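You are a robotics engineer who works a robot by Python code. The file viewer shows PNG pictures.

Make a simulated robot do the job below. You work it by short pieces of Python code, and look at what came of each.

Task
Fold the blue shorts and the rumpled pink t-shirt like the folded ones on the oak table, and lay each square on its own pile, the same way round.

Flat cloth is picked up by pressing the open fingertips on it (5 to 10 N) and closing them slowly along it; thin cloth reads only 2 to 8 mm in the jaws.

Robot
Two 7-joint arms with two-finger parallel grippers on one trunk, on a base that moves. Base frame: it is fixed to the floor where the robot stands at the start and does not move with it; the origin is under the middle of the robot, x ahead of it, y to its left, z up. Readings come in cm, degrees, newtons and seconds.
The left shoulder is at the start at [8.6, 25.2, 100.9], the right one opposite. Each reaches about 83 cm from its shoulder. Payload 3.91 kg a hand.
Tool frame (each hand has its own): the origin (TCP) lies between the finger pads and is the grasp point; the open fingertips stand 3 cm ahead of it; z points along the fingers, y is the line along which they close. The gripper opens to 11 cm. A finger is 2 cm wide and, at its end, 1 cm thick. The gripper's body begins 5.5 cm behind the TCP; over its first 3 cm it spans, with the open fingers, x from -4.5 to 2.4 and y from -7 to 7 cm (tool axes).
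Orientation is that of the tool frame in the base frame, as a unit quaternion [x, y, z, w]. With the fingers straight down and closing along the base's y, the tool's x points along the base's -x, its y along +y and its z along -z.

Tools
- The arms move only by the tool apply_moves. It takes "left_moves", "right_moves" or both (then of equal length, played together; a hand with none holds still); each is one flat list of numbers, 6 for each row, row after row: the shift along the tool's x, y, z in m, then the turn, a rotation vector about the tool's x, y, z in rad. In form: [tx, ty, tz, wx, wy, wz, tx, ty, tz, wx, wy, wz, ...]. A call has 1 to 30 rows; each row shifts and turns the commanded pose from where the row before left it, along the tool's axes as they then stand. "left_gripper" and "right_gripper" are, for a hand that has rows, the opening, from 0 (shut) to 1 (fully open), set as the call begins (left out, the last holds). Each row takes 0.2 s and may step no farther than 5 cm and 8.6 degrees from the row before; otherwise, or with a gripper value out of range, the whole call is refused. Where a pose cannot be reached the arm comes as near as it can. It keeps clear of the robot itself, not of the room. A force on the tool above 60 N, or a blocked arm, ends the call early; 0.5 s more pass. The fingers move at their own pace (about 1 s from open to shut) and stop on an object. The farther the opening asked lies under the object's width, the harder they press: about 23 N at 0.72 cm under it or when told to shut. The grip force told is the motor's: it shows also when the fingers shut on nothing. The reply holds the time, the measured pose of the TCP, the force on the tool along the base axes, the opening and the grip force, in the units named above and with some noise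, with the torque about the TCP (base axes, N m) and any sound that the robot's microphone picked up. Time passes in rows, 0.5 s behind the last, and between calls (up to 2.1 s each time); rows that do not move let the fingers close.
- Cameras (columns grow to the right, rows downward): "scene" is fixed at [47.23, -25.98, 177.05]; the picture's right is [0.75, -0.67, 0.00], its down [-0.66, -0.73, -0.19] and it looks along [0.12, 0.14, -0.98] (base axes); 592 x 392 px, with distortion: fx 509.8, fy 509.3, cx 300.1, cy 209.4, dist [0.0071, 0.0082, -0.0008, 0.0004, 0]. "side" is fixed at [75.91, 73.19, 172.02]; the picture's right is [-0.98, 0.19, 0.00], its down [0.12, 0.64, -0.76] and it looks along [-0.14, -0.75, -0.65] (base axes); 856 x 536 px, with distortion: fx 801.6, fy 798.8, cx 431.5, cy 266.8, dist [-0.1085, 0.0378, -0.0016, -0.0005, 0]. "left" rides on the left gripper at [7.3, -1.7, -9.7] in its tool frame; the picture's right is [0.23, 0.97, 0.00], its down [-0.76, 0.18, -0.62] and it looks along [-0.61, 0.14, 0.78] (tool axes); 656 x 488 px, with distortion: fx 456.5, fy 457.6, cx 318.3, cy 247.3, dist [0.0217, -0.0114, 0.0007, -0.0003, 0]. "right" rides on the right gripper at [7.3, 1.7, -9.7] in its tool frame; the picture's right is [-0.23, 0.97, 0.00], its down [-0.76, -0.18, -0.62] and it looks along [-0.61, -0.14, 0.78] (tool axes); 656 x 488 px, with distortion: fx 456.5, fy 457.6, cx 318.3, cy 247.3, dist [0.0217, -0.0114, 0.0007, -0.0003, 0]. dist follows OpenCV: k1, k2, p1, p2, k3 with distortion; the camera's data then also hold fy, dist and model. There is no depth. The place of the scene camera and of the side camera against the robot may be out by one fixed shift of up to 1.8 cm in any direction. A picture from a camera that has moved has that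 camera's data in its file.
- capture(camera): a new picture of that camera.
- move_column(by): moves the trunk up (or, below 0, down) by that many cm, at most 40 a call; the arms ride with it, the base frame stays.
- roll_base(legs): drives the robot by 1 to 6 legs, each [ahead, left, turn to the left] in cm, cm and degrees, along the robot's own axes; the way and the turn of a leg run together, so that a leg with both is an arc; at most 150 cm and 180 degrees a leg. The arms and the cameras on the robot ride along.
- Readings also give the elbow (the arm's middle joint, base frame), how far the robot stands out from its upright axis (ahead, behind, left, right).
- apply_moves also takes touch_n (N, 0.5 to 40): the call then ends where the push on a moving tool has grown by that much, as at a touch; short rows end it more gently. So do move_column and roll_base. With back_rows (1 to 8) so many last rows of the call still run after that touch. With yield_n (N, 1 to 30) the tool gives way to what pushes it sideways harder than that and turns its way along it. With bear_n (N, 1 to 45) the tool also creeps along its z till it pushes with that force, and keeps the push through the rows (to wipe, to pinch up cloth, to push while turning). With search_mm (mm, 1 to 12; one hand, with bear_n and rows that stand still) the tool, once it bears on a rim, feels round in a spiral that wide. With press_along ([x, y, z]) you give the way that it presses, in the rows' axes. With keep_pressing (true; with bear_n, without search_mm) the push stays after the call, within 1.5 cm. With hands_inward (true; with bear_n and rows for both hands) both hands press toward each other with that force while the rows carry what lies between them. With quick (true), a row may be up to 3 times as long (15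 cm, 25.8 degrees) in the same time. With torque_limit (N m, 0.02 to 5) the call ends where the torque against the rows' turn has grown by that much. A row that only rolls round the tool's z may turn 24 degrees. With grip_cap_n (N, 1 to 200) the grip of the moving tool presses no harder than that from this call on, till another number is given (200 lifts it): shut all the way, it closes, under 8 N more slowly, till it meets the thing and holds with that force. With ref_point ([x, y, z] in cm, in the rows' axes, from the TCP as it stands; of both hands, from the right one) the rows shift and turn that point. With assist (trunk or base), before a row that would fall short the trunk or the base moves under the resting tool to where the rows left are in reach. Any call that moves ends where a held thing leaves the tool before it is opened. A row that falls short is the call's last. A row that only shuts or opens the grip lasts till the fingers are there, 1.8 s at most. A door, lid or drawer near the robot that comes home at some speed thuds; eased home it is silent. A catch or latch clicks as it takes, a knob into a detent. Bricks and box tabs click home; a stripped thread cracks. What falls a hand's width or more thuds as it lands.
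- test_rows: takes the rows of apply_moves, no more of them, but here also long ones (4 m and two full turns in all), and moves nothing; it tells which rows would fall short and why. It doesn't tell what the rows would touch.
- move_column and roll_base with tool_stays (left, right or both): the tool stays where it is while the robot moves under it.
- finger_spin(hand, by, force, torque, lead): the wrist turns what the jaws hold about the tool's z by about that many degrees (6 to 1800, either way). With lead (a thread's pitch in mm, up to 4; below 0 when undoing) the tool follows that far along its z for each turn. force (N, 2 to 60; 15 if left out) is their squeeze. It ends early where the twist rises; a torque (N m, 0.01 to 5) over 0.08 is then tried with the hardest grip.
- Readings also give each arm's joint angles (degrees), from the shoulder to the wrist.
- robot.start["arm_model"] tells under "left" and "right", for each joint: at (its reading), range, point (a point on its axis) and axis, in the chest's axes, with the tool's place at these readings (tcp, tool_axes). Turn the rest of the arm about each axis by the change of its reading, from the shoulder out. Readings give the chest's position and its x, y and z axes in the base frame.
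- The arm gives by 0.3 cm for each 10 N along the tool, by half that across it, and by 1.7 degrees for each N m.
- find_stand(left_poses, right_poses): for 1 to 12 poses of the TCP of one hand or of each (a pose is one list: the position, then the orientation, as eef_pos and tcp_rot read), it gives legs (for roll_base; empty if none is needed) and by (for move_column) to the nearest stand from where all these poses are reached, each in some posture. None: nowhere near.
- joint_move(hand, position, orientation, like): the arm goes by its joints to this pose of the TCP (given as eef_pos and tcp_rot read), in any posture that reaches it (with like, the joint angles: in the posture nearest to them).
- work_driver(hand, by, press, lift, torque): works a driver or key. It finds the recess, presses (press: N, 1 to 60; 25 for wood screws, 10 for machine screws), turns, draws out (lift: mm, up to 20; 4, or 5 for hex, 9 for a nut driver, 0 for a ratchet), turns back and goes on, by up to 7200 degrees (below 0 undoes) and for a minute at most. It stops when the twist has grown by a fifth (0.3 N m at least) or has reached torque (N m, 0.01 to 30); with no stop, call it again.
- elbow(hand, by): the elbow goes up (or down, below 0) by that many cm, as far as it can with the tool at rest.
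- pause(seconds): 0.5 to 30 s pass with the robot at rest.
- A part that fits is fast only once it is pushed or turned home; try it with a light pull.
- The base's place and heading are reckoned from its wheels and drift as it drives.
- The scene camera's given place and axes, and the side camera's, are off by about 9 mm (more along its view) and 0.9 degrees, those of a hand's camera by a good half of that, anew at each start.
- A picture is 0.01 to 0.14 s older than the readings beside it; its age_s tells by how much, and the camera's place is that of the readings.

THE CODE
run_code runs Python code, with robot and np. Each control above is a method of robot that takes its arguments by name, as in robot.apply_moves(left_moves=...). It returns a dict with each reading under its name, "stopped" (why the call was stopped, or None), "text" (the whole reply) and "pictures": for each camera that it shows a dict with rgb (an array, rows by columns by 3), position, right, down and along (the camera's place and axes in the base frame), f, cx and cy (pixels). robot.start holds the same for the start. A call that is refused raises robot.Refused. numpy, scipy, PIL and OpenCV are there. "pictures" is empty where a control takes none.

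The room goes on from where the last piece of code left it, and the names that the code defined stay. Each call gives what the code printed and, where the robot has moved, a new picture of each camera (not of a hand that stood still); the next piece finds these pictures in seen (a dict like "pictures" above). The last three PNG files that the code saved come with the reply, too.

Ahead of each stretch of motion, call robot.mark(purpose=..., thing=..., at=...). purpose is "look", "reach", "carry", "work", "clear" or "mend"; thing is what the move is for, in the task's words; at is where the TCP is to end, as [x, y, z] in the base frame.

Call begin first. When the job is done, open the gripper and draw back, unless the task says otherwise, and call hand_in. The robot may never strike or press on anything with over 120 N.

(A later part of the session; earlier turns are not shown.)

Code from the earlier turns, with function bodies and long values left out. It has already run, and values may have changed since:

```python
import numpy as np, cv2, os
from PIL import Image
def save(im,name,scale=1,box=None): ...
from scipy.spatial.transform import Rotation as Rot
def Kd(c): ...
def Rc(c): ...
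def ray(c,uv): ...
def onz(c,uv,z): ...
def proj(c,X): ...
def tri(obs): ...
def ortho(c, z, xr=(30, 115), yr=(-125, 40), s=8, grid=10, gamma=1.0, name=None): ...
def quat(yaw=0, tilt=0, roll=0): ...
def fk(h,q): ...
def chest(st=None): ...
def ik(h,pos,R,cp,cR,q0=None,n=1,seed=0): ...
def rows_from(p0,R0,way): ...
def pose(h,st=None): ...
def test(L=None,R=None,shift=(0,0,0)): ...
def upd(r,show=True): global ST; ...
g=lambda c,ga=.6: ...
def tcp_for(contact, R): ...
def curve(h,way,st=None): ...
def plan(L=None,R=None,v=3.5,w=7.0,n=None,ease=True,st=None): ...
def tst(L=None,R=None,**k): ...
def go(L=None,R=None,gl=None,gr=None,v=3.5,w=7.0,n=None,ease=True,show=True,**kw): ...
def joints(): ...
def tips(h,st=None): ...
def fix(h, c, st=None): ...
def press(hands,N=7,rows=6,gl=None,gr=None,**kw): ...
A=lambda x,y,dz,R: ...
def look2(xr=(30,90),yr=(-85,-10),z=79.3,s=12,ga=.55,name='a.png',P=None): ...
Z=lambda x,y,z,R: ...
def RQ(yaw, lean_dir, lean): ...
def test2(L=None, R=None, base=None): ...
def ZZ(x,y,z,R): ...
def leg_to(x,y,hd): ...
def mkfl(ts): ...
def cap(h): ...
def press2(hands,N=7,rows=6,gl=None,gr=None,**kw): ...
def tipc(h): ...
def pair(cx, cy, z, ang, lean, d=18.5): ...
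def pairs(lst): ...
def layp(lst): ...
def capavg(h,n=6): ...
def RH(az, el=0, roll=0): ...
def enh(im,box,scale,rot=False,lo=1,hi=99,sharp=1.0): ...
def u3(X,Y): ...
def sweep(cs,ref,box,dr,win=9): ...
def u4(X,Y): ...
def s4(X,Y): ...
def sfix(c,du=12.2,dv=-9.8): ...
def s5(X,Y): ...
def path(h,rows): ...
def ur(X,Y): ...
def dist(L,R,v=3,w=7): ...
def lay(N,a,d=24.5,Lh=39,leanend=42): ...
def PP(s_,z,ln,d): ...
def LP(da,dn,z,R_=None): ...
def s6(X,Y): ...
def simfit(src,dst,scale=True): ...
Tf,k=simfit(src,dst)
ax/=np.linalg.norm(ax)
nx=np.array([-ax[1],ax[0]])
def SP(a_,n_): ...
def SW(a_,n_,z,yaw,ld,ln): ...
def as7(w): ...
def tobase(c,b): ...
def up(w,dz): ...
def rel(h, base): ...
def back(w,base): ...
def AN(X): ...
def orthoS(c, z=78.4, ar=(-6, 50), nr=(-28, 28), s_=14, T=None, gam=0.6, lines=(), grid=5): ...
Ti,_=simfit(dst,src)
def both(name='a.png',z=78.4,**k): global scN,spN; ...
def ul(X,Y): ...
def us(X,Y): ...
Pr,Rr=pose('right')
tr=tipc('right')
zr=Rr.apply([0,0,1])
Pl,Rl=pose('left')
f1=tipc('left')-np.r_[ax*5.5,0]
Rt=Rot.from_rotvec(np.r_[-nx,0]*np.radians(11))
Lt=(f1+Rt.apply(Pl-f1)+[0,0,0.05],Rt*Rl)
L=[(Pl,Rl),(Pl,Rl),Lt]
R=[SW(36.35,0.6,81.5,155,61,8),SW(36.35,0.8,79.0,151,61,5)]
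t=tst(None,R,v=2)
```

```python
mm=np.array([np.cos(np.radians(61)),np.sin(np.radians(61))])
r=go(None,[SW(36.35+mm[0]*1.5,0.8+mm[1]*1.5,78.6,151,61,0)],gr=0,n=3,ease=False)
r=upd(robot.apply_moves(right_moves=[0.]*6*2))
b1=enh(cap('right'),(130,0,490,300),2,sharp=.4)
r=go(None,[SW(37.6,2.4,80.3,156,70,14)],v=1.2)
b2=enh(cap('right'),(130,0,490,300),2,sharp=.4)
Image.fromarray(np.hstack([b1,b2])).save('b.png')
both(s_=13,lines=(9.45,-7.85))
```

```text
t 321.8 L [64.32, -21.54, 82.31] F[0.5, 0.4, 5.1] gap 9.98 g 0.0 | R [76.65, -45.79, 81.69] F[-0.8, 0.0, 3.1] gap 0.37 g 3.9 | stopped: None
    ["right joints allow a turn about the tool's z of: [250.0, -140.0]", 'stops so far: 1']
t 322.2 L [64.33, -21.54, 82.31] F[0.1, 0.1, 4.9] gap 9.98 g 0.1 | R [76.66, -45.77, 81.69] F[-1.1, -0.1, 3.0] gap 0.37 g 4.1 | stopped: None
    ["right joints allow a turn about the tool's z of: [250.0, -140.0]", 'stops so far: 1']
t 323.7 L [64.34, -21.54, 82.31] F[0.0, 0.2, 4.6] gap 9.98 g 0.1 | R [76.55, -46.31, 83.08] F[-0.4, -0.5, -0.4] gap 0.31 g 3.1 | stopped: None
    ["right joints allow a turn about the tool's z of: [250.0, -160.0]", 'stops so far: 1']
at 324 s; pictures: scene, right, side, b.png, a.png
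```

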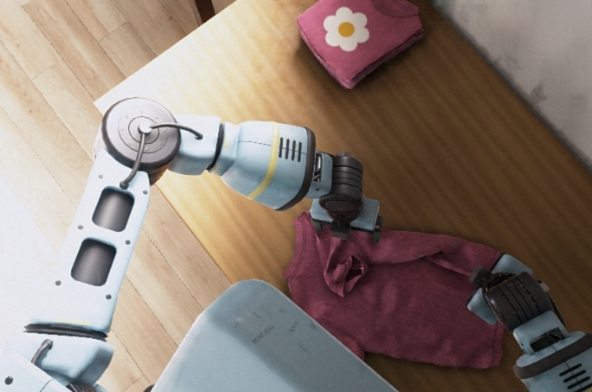

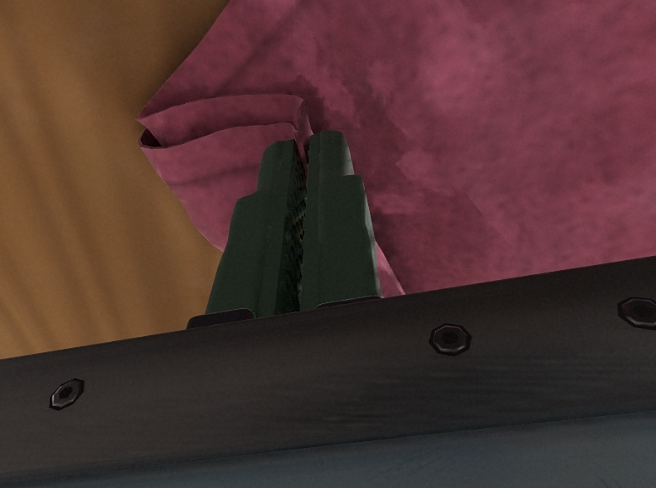

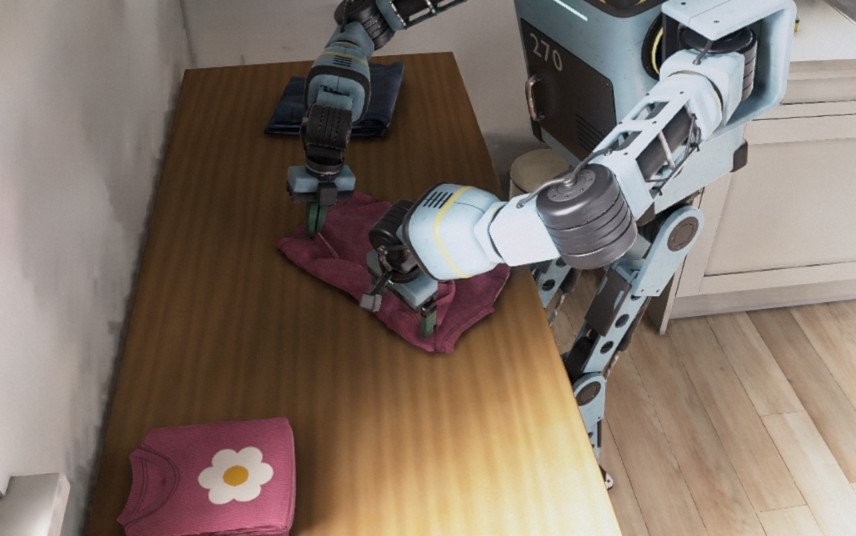

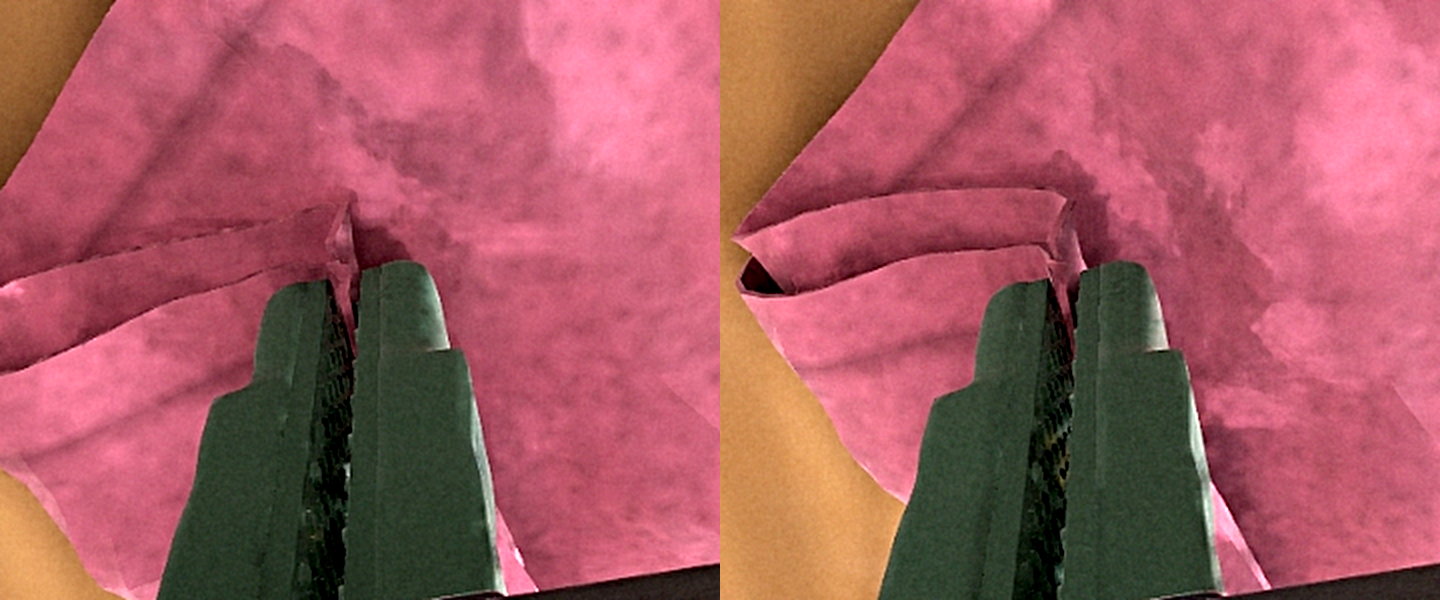

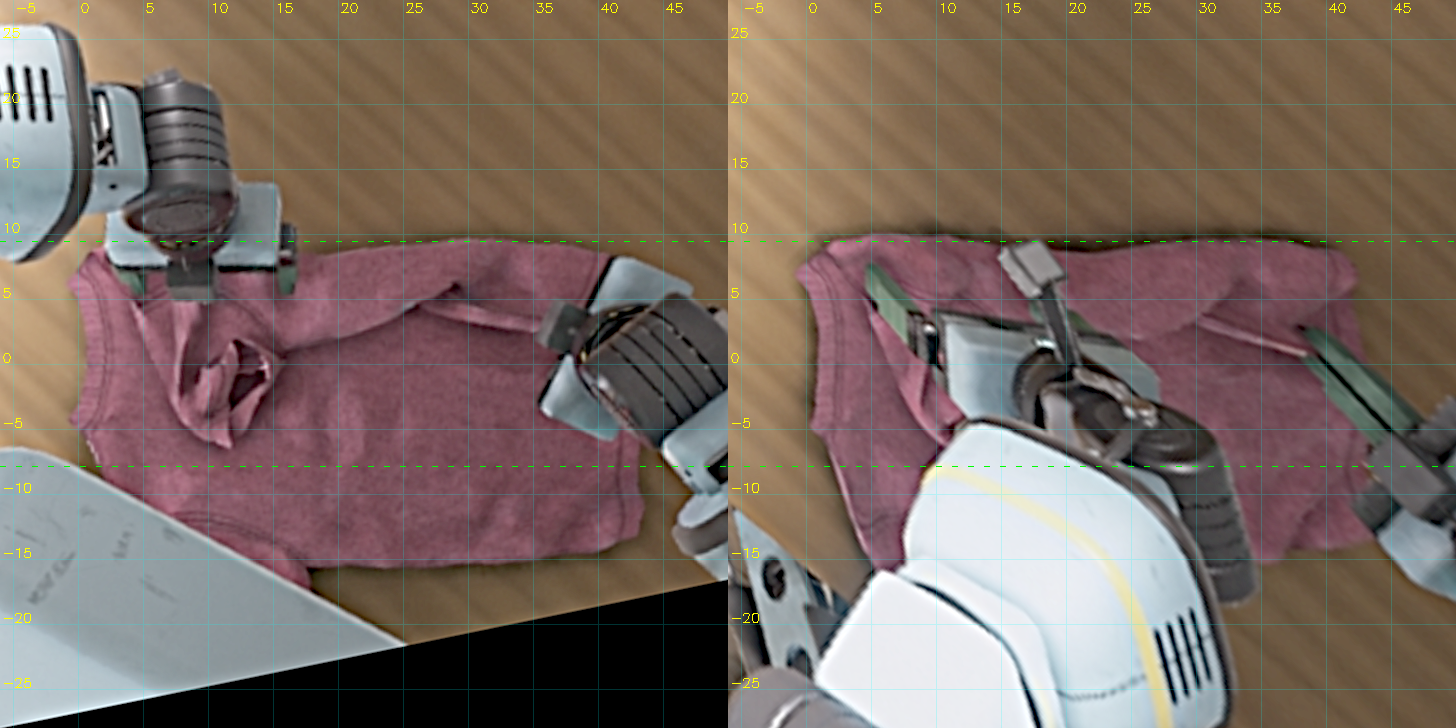

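```python
R=[SW(39.6,4.6,81.4,170,82,28),SW(41.2,4.6,80.3,180,90,42)]
t=tst(None,R,v=1.1,w=5);print(t[:300])
if 'short' not in t:
    robot.mark(purpose="work",thing="pink t-shirt: draw the far flap straight",at=R[-1][0].round(1).tolist())
    r=go(None,R,gr=0,v=1.1,w=5,grip_cap_n=200)
    both(s_=13,lines=(9.45,-7.85))
    Image.fromarray(np.hstack([enh(cap('right'),(130,0,490,300),2,sharp=.4),enh(cap('left'),(100,30,560,350),1.875,sharp=.4)[:600]])).save('b.png')
```

```text
10 rows: every row is in reach
t 326.2 L [64.34, -21.53, 82.31] F[-0.4, 0.3, 5.1] gap 9.98 g 0.0 | R [79.55, -48.84, 82.52] F[-0.6, -1.6, -1.9] gap 0.31 g 3.0 | stopped: None
    ["right joints allow a turn about the tool's z of: [270.0, -200.0]", 'stops so far: 1']
at 326 s; pictures: scene, right, side, a.png, b.png
```

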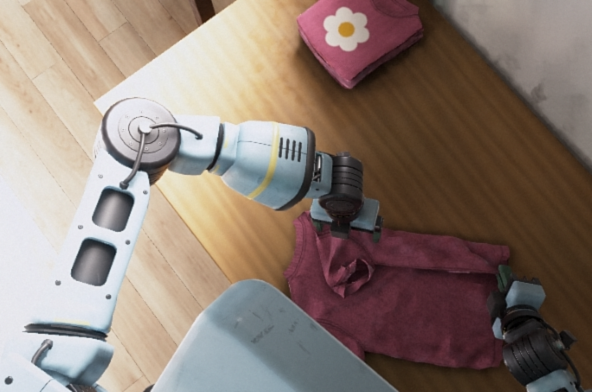

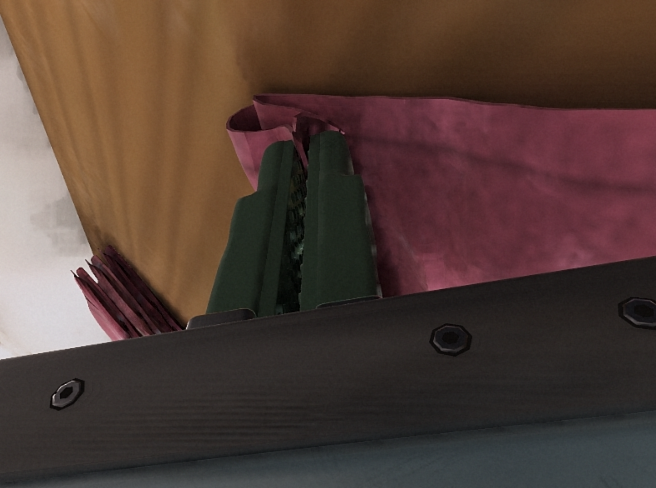

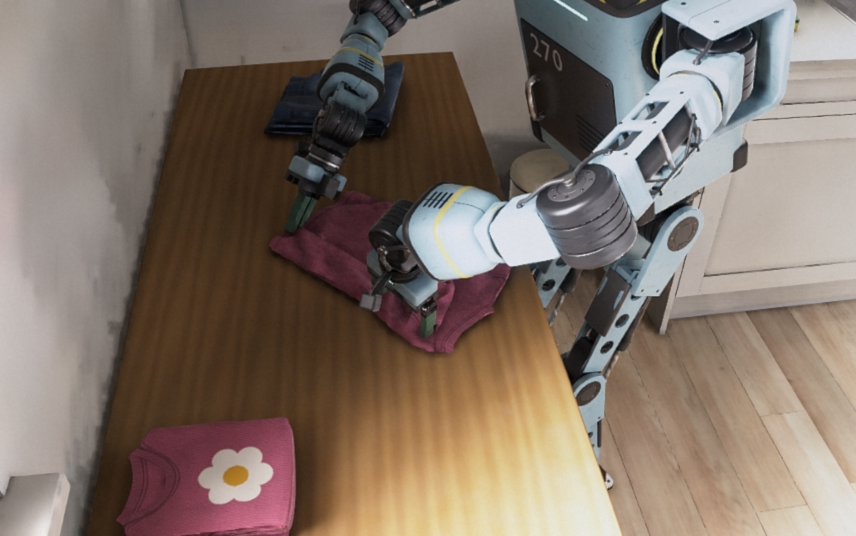

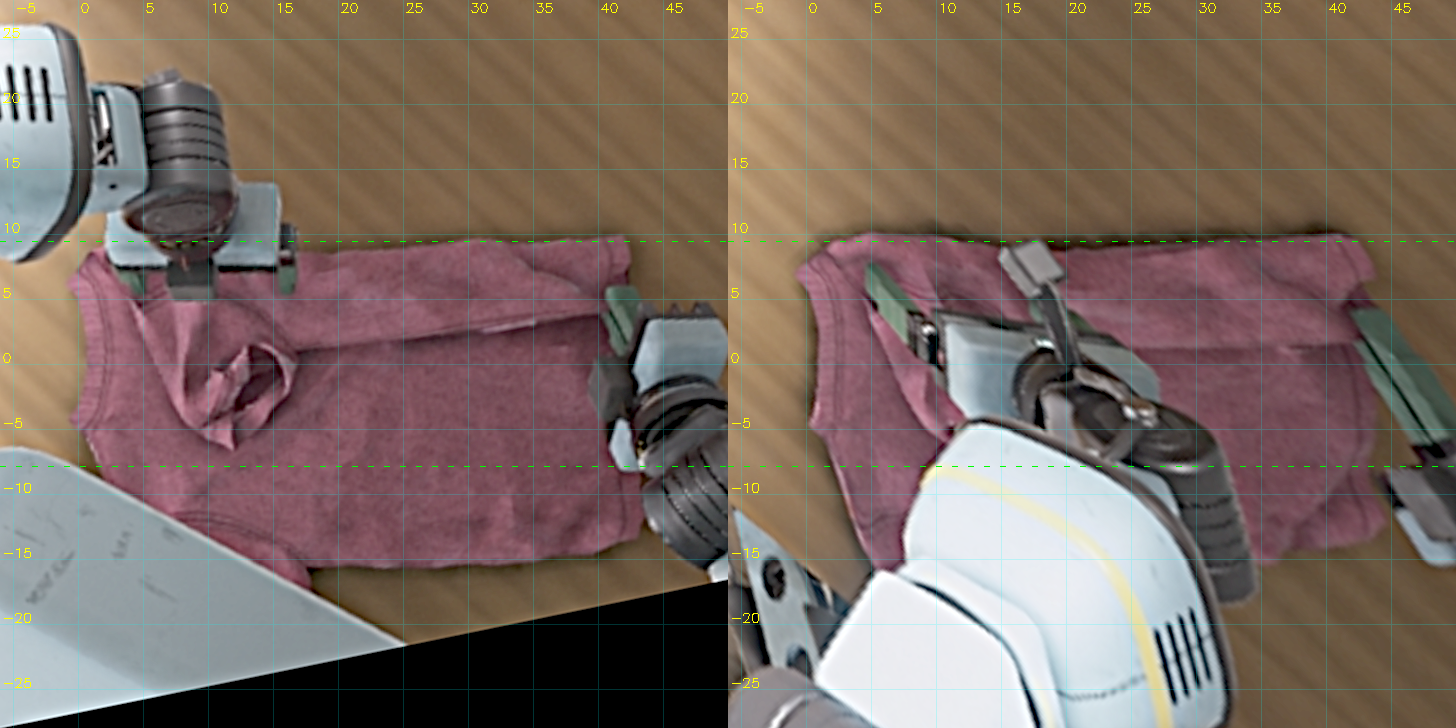

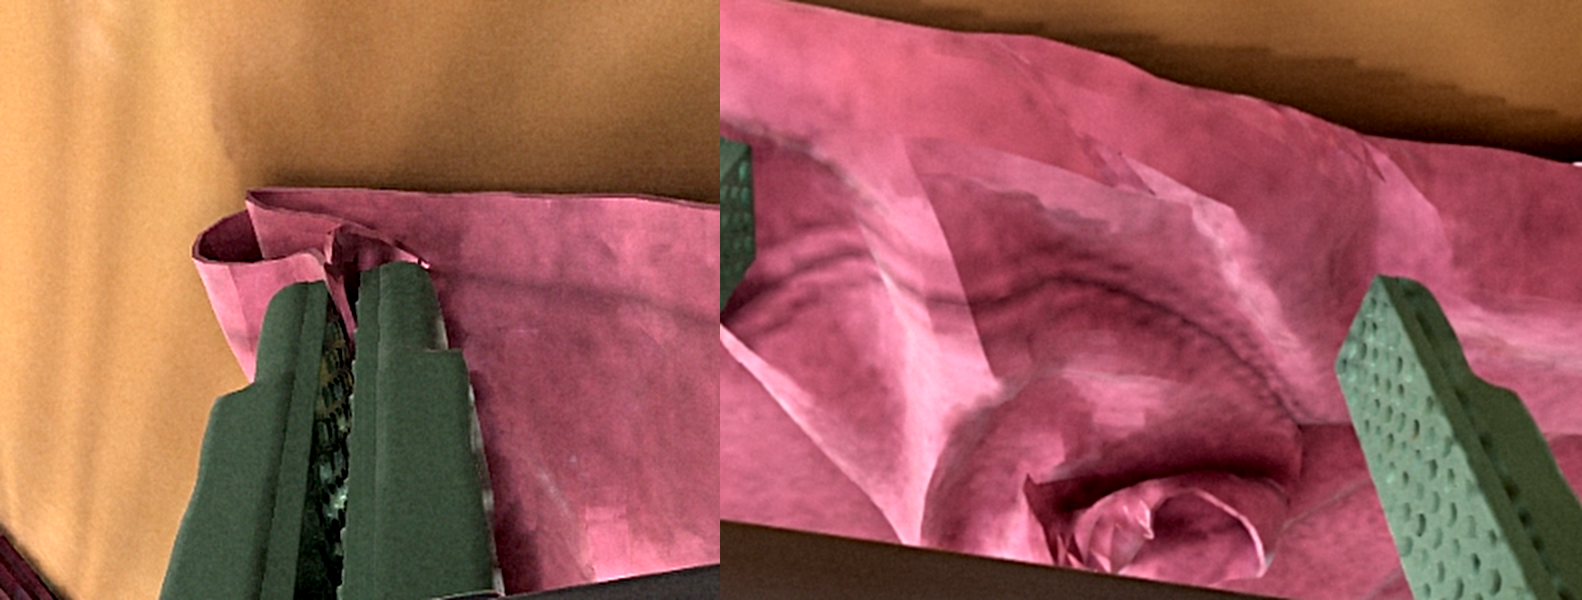

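```python
r=go(None,[SW(41.3,4.0,80.0,180,90,46)],v=1)
Pr,Rr=pose('right');tr=tipc('right');zr=Rr.apply([0,0,1])
Pl,Rl=pose('left')
R=[ZZ(*(tr-zr*2.4+[0,0,.3]),Rr),SW(34,-3,86,190,100,40),SW(17,-4,87,205,120,30)]
f1=tipc('left')-Rl.apply([0,0,0])
L2=SW(10.8,5.9,78.5,-92,-90,10)
L=[(Pl,Rl),(Pl,Rl),L2]
t=tst(L,R,v=3);print(t[:300])
if 'short' not in t:
    robot.mark(purpose="mend",thing="pink t-shirt: turned-back cuff of the far sleeve",at=R[-1][0].round(1).tolist())
    r=upd(robot.apply_moves(right_moves=[0.]*6*2,right_gripper=1.3/11))
    r=go(L[:2],R[:2],v=2.8)
    r=go(L[2:],R[2:],gr=3.0,v=3.2)
    both(s_=22,ar=(-3,27),nr=(-14,14),lines=(9.45,-7.85))
    rp=capavg('right',3);lp=capavg('left',3)
    Image.fromarray(enh(rp,(60,0,560,340),2.4,sharp=.5)).save('c.png')
    Image.fromarray(enh(lp,(140,130,460,350),3.5,sharp=.5)).save('b.png')
```

```text
t 327.1 L [64.34, -21.53, 82.31] F[0.0, 0.1, 4.5] gap 9.98 g 0.1 | R [78.91, -49.36, 82.13] F[-0.6, -1.8, -1.7] gap 0.31 g 3.9 | stopped: None
    ["right joints allow a turn about the tool's z of: [250.0, -210.0]", 'stops so far: 1']
12 rows: every row is in reach
t 327.9 L [64.34, -21.53, 82.31] F[0.1, 0.2, 4.8] gap 9.98 g 0.1 | R [78.89, -49.38, 82.14] F[-0.6, -1.7, -1.6] gap 1.3 g 0.0 | stopped: None
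    ["right joints allow a turn about the tool's z of: [250.0, -210.0]", 'stops so far: 1']
t 329.8 L [64.34, -21.54, 82.31] F[0.1, 0.6, 5.2] gap 9.98 g 0.1 | R [69.48, -47.77, 88.21] F[-0.4, -1.7, -1.6] gap 1.3 g 0.1 | stopped: None
    ["left joints allow a turn about the tool's z of: [70.0, -270.0]", "right joints allow a turn about the tool's z of: [290.0, -190.0]", 'stops so far: 1']
t 331.7 L [64.62, -22.08, 81.42] F[0.6, 0.6, 2.9] gap 9.98 g 0.1 | R [59.36, -34.45, 89.76] F[-0.1, -1.6, -0.7] gap 3.01 g 0.1 | stopped: None
    ["left joints allow a turn about the tool's z of: [70.0, -270.0]", "right joints allow a turn about the tool's z of: [230.0, -200.0]", 'stops so far: 1']
at 332 s; pictures: scene, right, left, side, a.png, c.png, b.png
```

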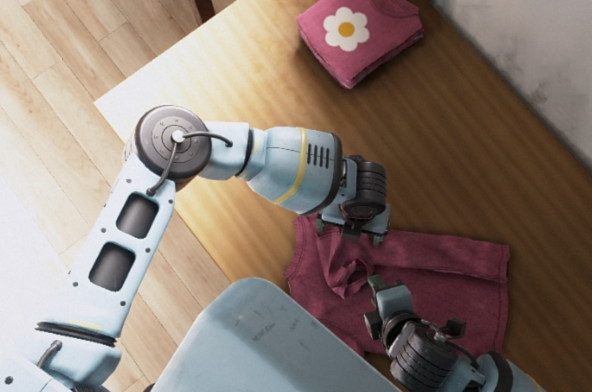

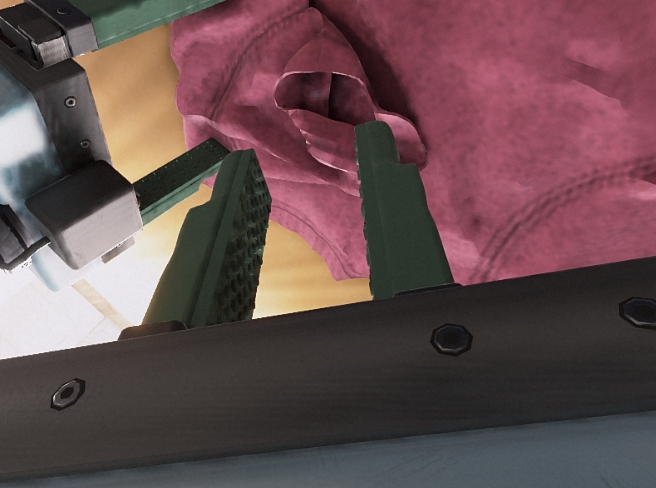

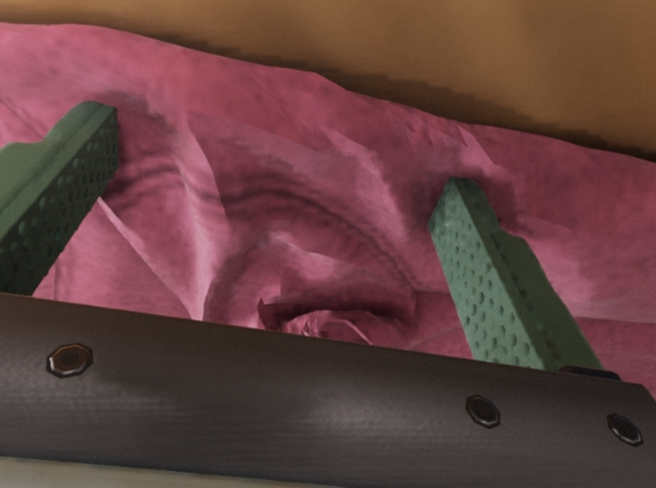

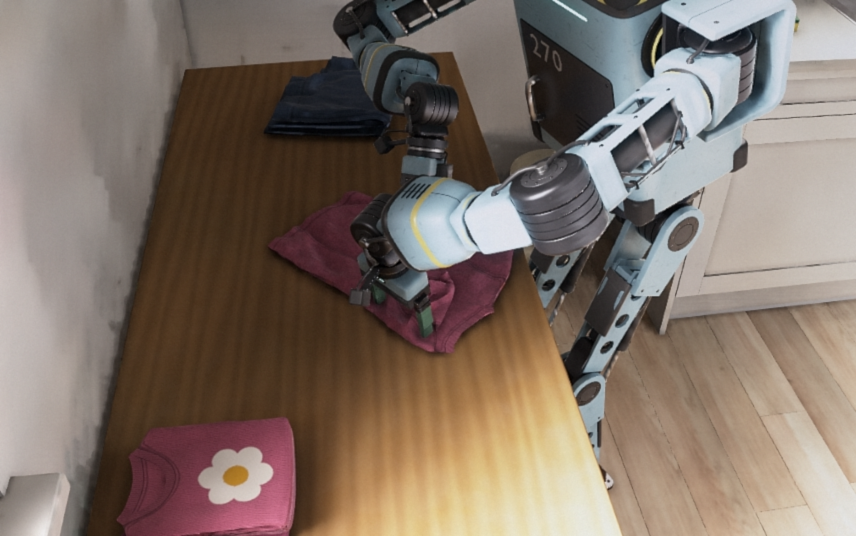

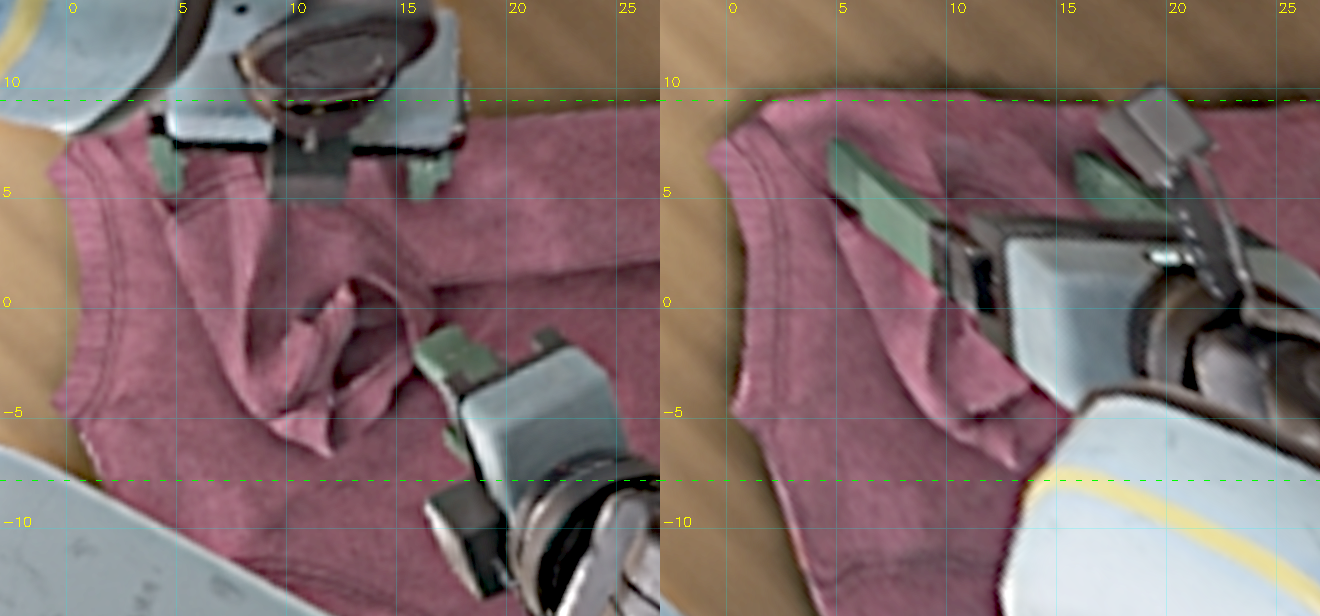

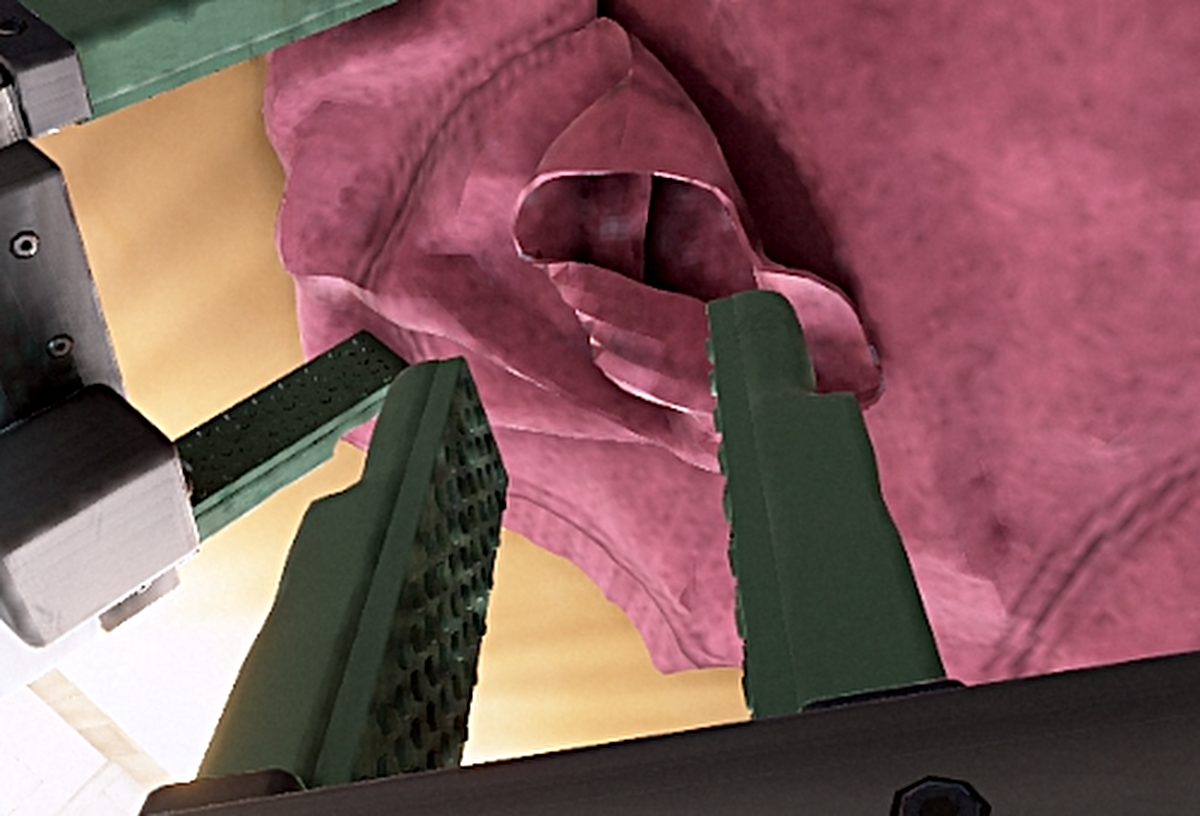

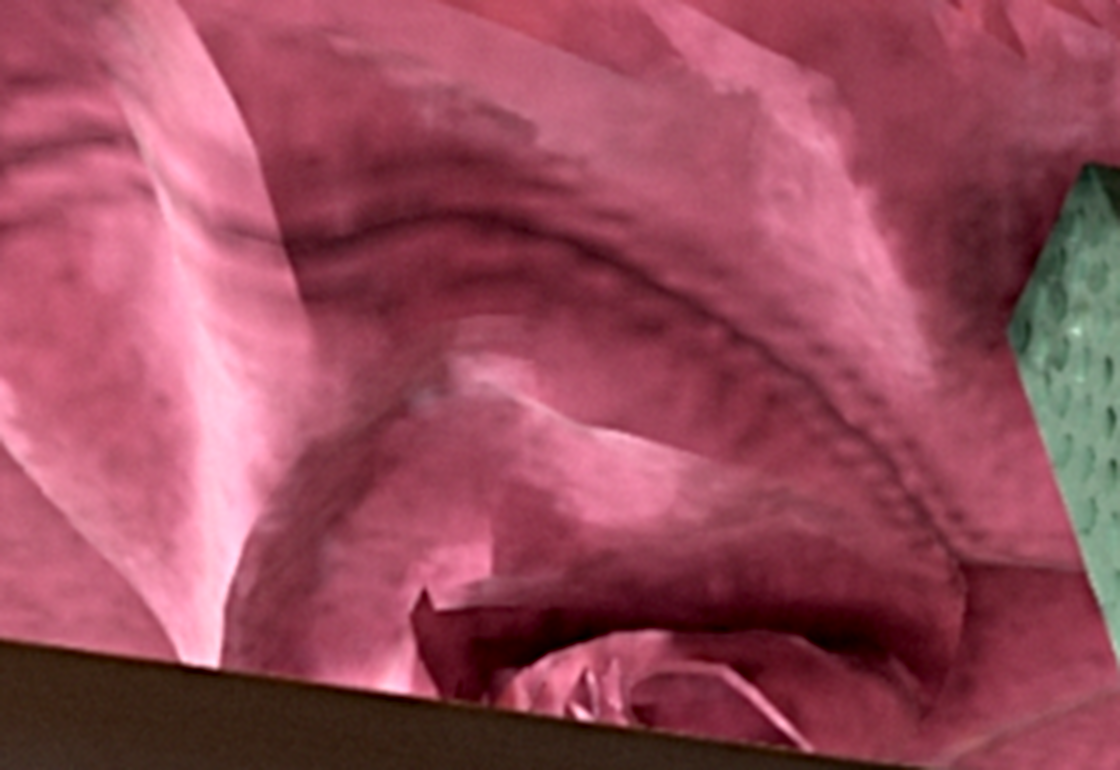

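```python
def scray(a_,n_):
    q=Ti(SP(a_,n_));X=np.r_[q,78.4];c=np.array(scN['position'],float)
    c2=np.r_[Tf(c[:2]),c[2]];X2=np.r_[SP(a_,n_),78.4];v=X2-c2;return c2,v/np.linalg.norm(v)
def tri2(rs):
    A_=np.zeros((3,3));b_=np.zeros(3)
    for c,v in rs: M_=np.eye(3)-np.outer(v,v);A_+=M_;b_+=M_@c
    X=np.linalg.solve(A_,b_);return X,[round(float(np.linalg.norm(np.cross(X-c,v))),2) for c,v in rs]
cr=lambda c,uv:(np.array(c['position'],float),ray(c,uv)[0])
for nm,uv,an in (('loop end',(515,225),(12.9,1.3)),('seam rim',(650,175),(15.8,-.8)),('far rim',(590,365),(10.5,-.6)),('rim corner',(550,265),(12.6,.9)),('top corner',(878,395),(12,-6.7)),('pit',(600,10),(16.6,.9))):
    X,e=tri2([cr(rp,ul(*uv)),scray(*an)]);print(nm,AN(X).round(1),X[2].round(1),e)
```

```text
loop end [12.9  1.4] 80.0 [0.33, 0.33]
seam rim [15.6 -1. ] 80.2 [0.08, 0.08]
far rim [10.4 -0.6] 80.0 [0.16, 0.16]
rim corner [12.5  0.8] 80.0 [0.05, 0.05]
top corner [12.  -6.6] 78.7 [0.15, 0.15]
pit [16.8  1.1] 78.0 [0.23, 0.23]
at 332 s; pictures: none, as the robot has not moved
```

```python
R=[SW(12.6,0.6,83,218,130,48),SW(11.6,1.8,79.95,220,130,48),SW(14,-1.1,79.8,220,130,48),SW(17.3,-5.0,79.8,220,130,48),SW(19,-7,82,220,130,48)]
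t=tst(None,R,v=1.4);print(t[:300])
if 'short' not in t:
    r=press(['left'],9,3,keep_pressing=True)
    r=go(None,R[:1],gr=0,v=2.5)
    r=go(None,R[1:],v=1.2)
    both(s_=22,ar=(-3,27),nr=(-14,14),lines=(9.45,-7.85))
    rp=capavg('right',3)
    Image.fromarray(enh(rp,(60,0,560,340),2.4,sharp=.5)).save('c.png')
```

```text
19 rows: every row is in reach
t 332.5 L [64.66, -22.09, 81.32] F[0.0, 0.8, 9.2] gap 9.98 g 0.4 | R [59.32, -34.52, 89.75] F[-0.4, -1.5, -0.9] gap 3.01 g 0.1 | stopped: None
    ["left joints allow a turn about the tool's z of: [70.0, -270.0]", 'stops so far: 1']
t 334.6 L [64.67, -22.09, 81.32] F[-0.5, 0.7, 9.2] gap 9.98 g 0.0 | R [60.5, -29.1, 85.0] F[0.0, -2.0, -1.0] gap 0.0 g 18.0 | stopped: None
    ["right joints allow a turn about the tool's z of: [200.0, -210.0]", 'stops so far: 1']
t 338.1 L [64.67, -22.1, 81.32] F[-0.3, 0.9, 8.9] gap 9.98 g 0.0 | R [58.21, -38.77, 83.96] F[-0.2, -2.1, -1.2] gap 0.0 g 17.3 | stopped: None
    ["right joints allow a turn about the tool's z of: [270.0, -190.0]", 'stops so far: 1']
at 338 s; pictures: scene, right, side, a.png, c.png
```

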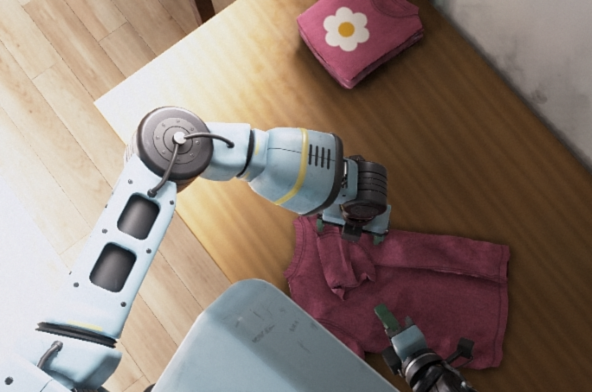

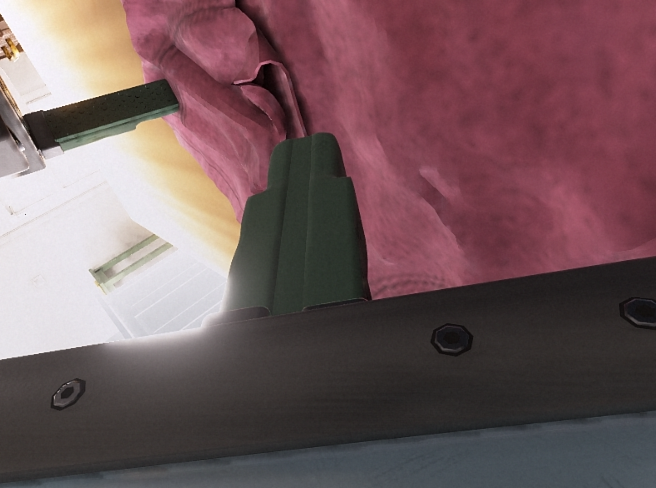

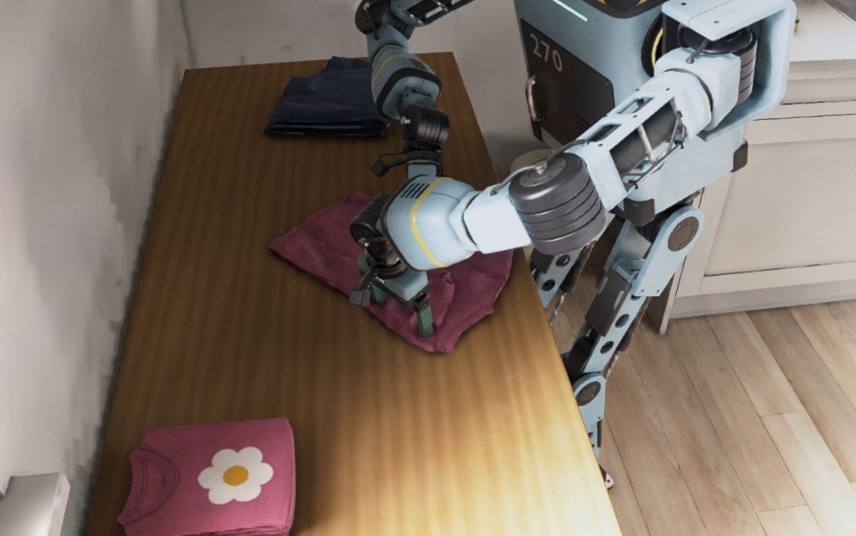

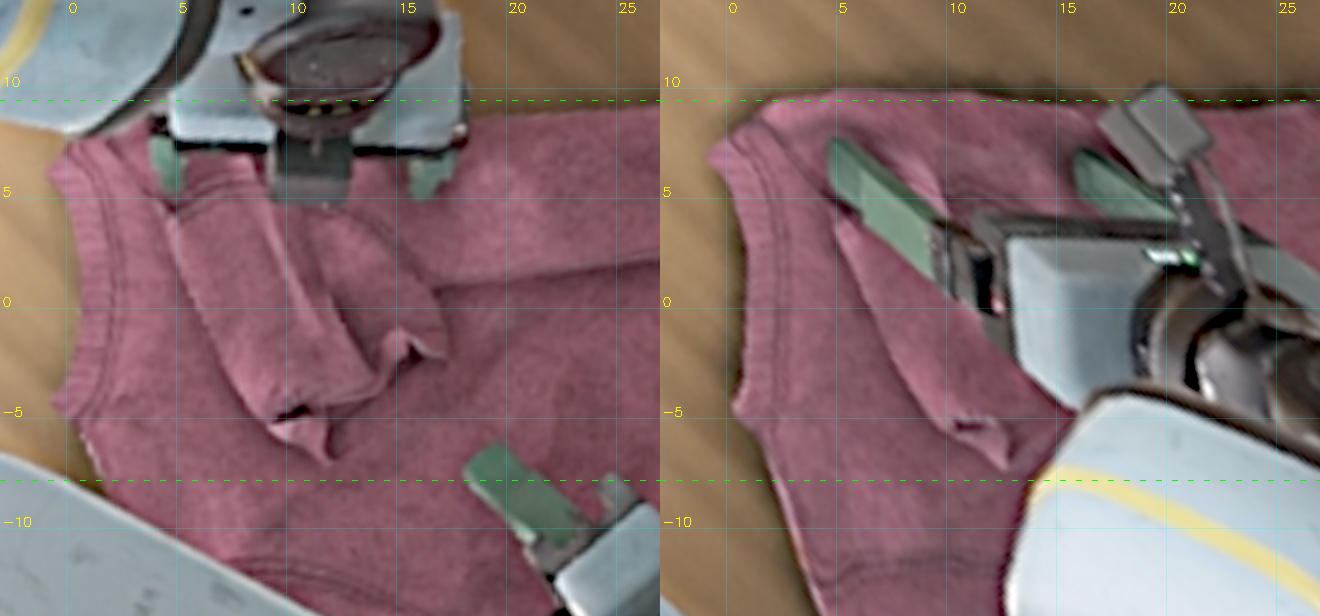

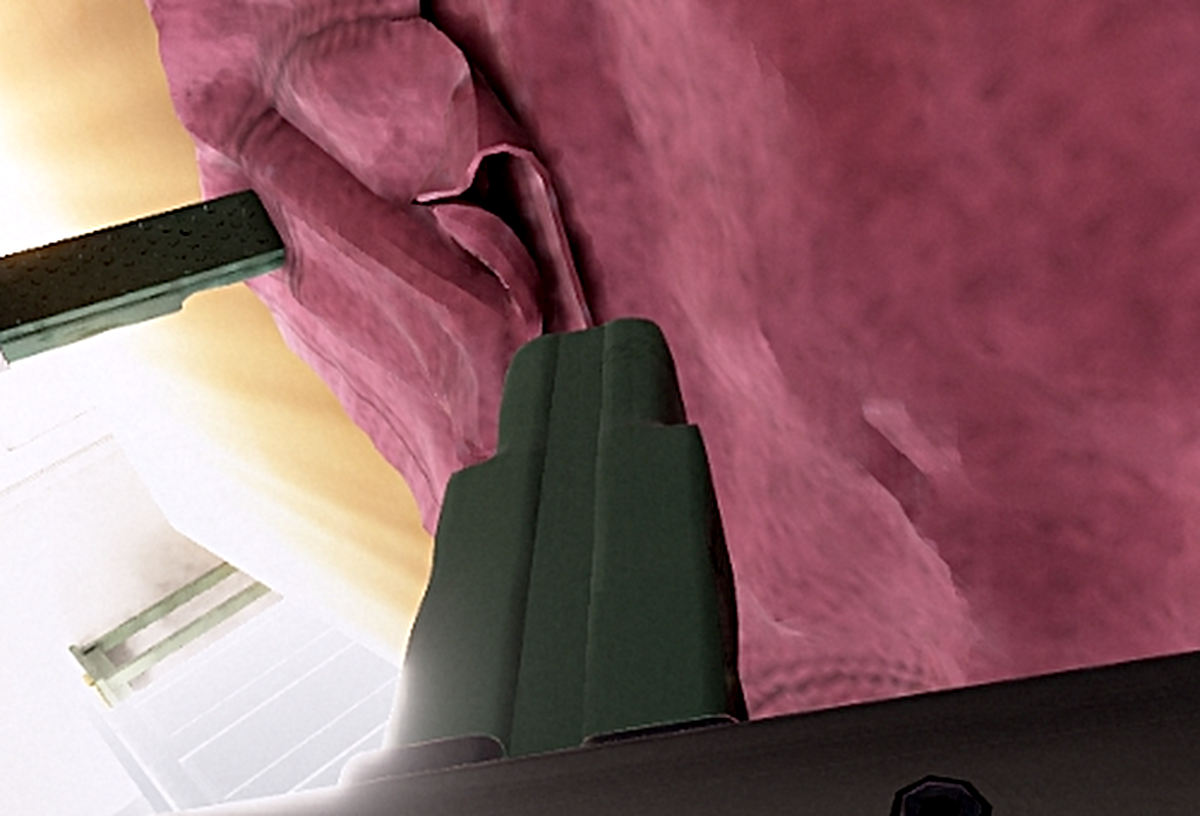

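```python
L=[SW(10.8,5.9,83,-92,-90,10),SW(8,-3,89,-45,-90,5),SW(8.5,-21,88,25,120,0)]
R=[SW(22,-8,84.5,212,125,42),SW(33,-11,88,195,110,20),SW(42,-12.5,88,180,90,0)]
t=tst(L,R,v=3.2);print(t[:400])
if 'short' not in t:
    robot.mark(purpose="reach",thing="pink t-shirt: near sleeve corner and near hem corner",at=L[-1][0].round(1).tolist())
    r=go(L,R,gl=4,gr=4,v=3.2)
    both(s_=13,lines=(9.45,-7.85))
    rp=capavg('right',3);lp=capavg('left',3)
    Image.fromarray(np.hstack([enh(lp,(60,0,560,340),1.6,sharp=.5),enh(rp,(60,0,560,340),1.6,sharp=.5)])).save('c.png')
    Image.fromarray(np.hstack([orthoS(lp,78.4,ar=(0,25),nr=(-32,-8),s_=28,gam=.8),orthoS(rp,78.4,ar=(22,47),nr=(-24,0),s_=28,gam=.8)])).save('b.png')
```

```text
21 rows: every row is in reach
t 343.3 L [41.0, -36.22, 90.71] F[0.2, 0.1, 0.3] gap 4.03 g 0.1 | R [67.84, -58.39, 90.93] F[-0.3, 0.0, 0.3] gap 4.0 g 0.0 | stopped: None
    ["left joints allow a turn about the tool's z of: [240.0, -100.0]", "right joints allow a turn about the tool's z of: [220.0, -120.0]", 'stops so far: 1']
at 343 s; pictures: scene, right, left, side, a.png, c.png, b.png
```

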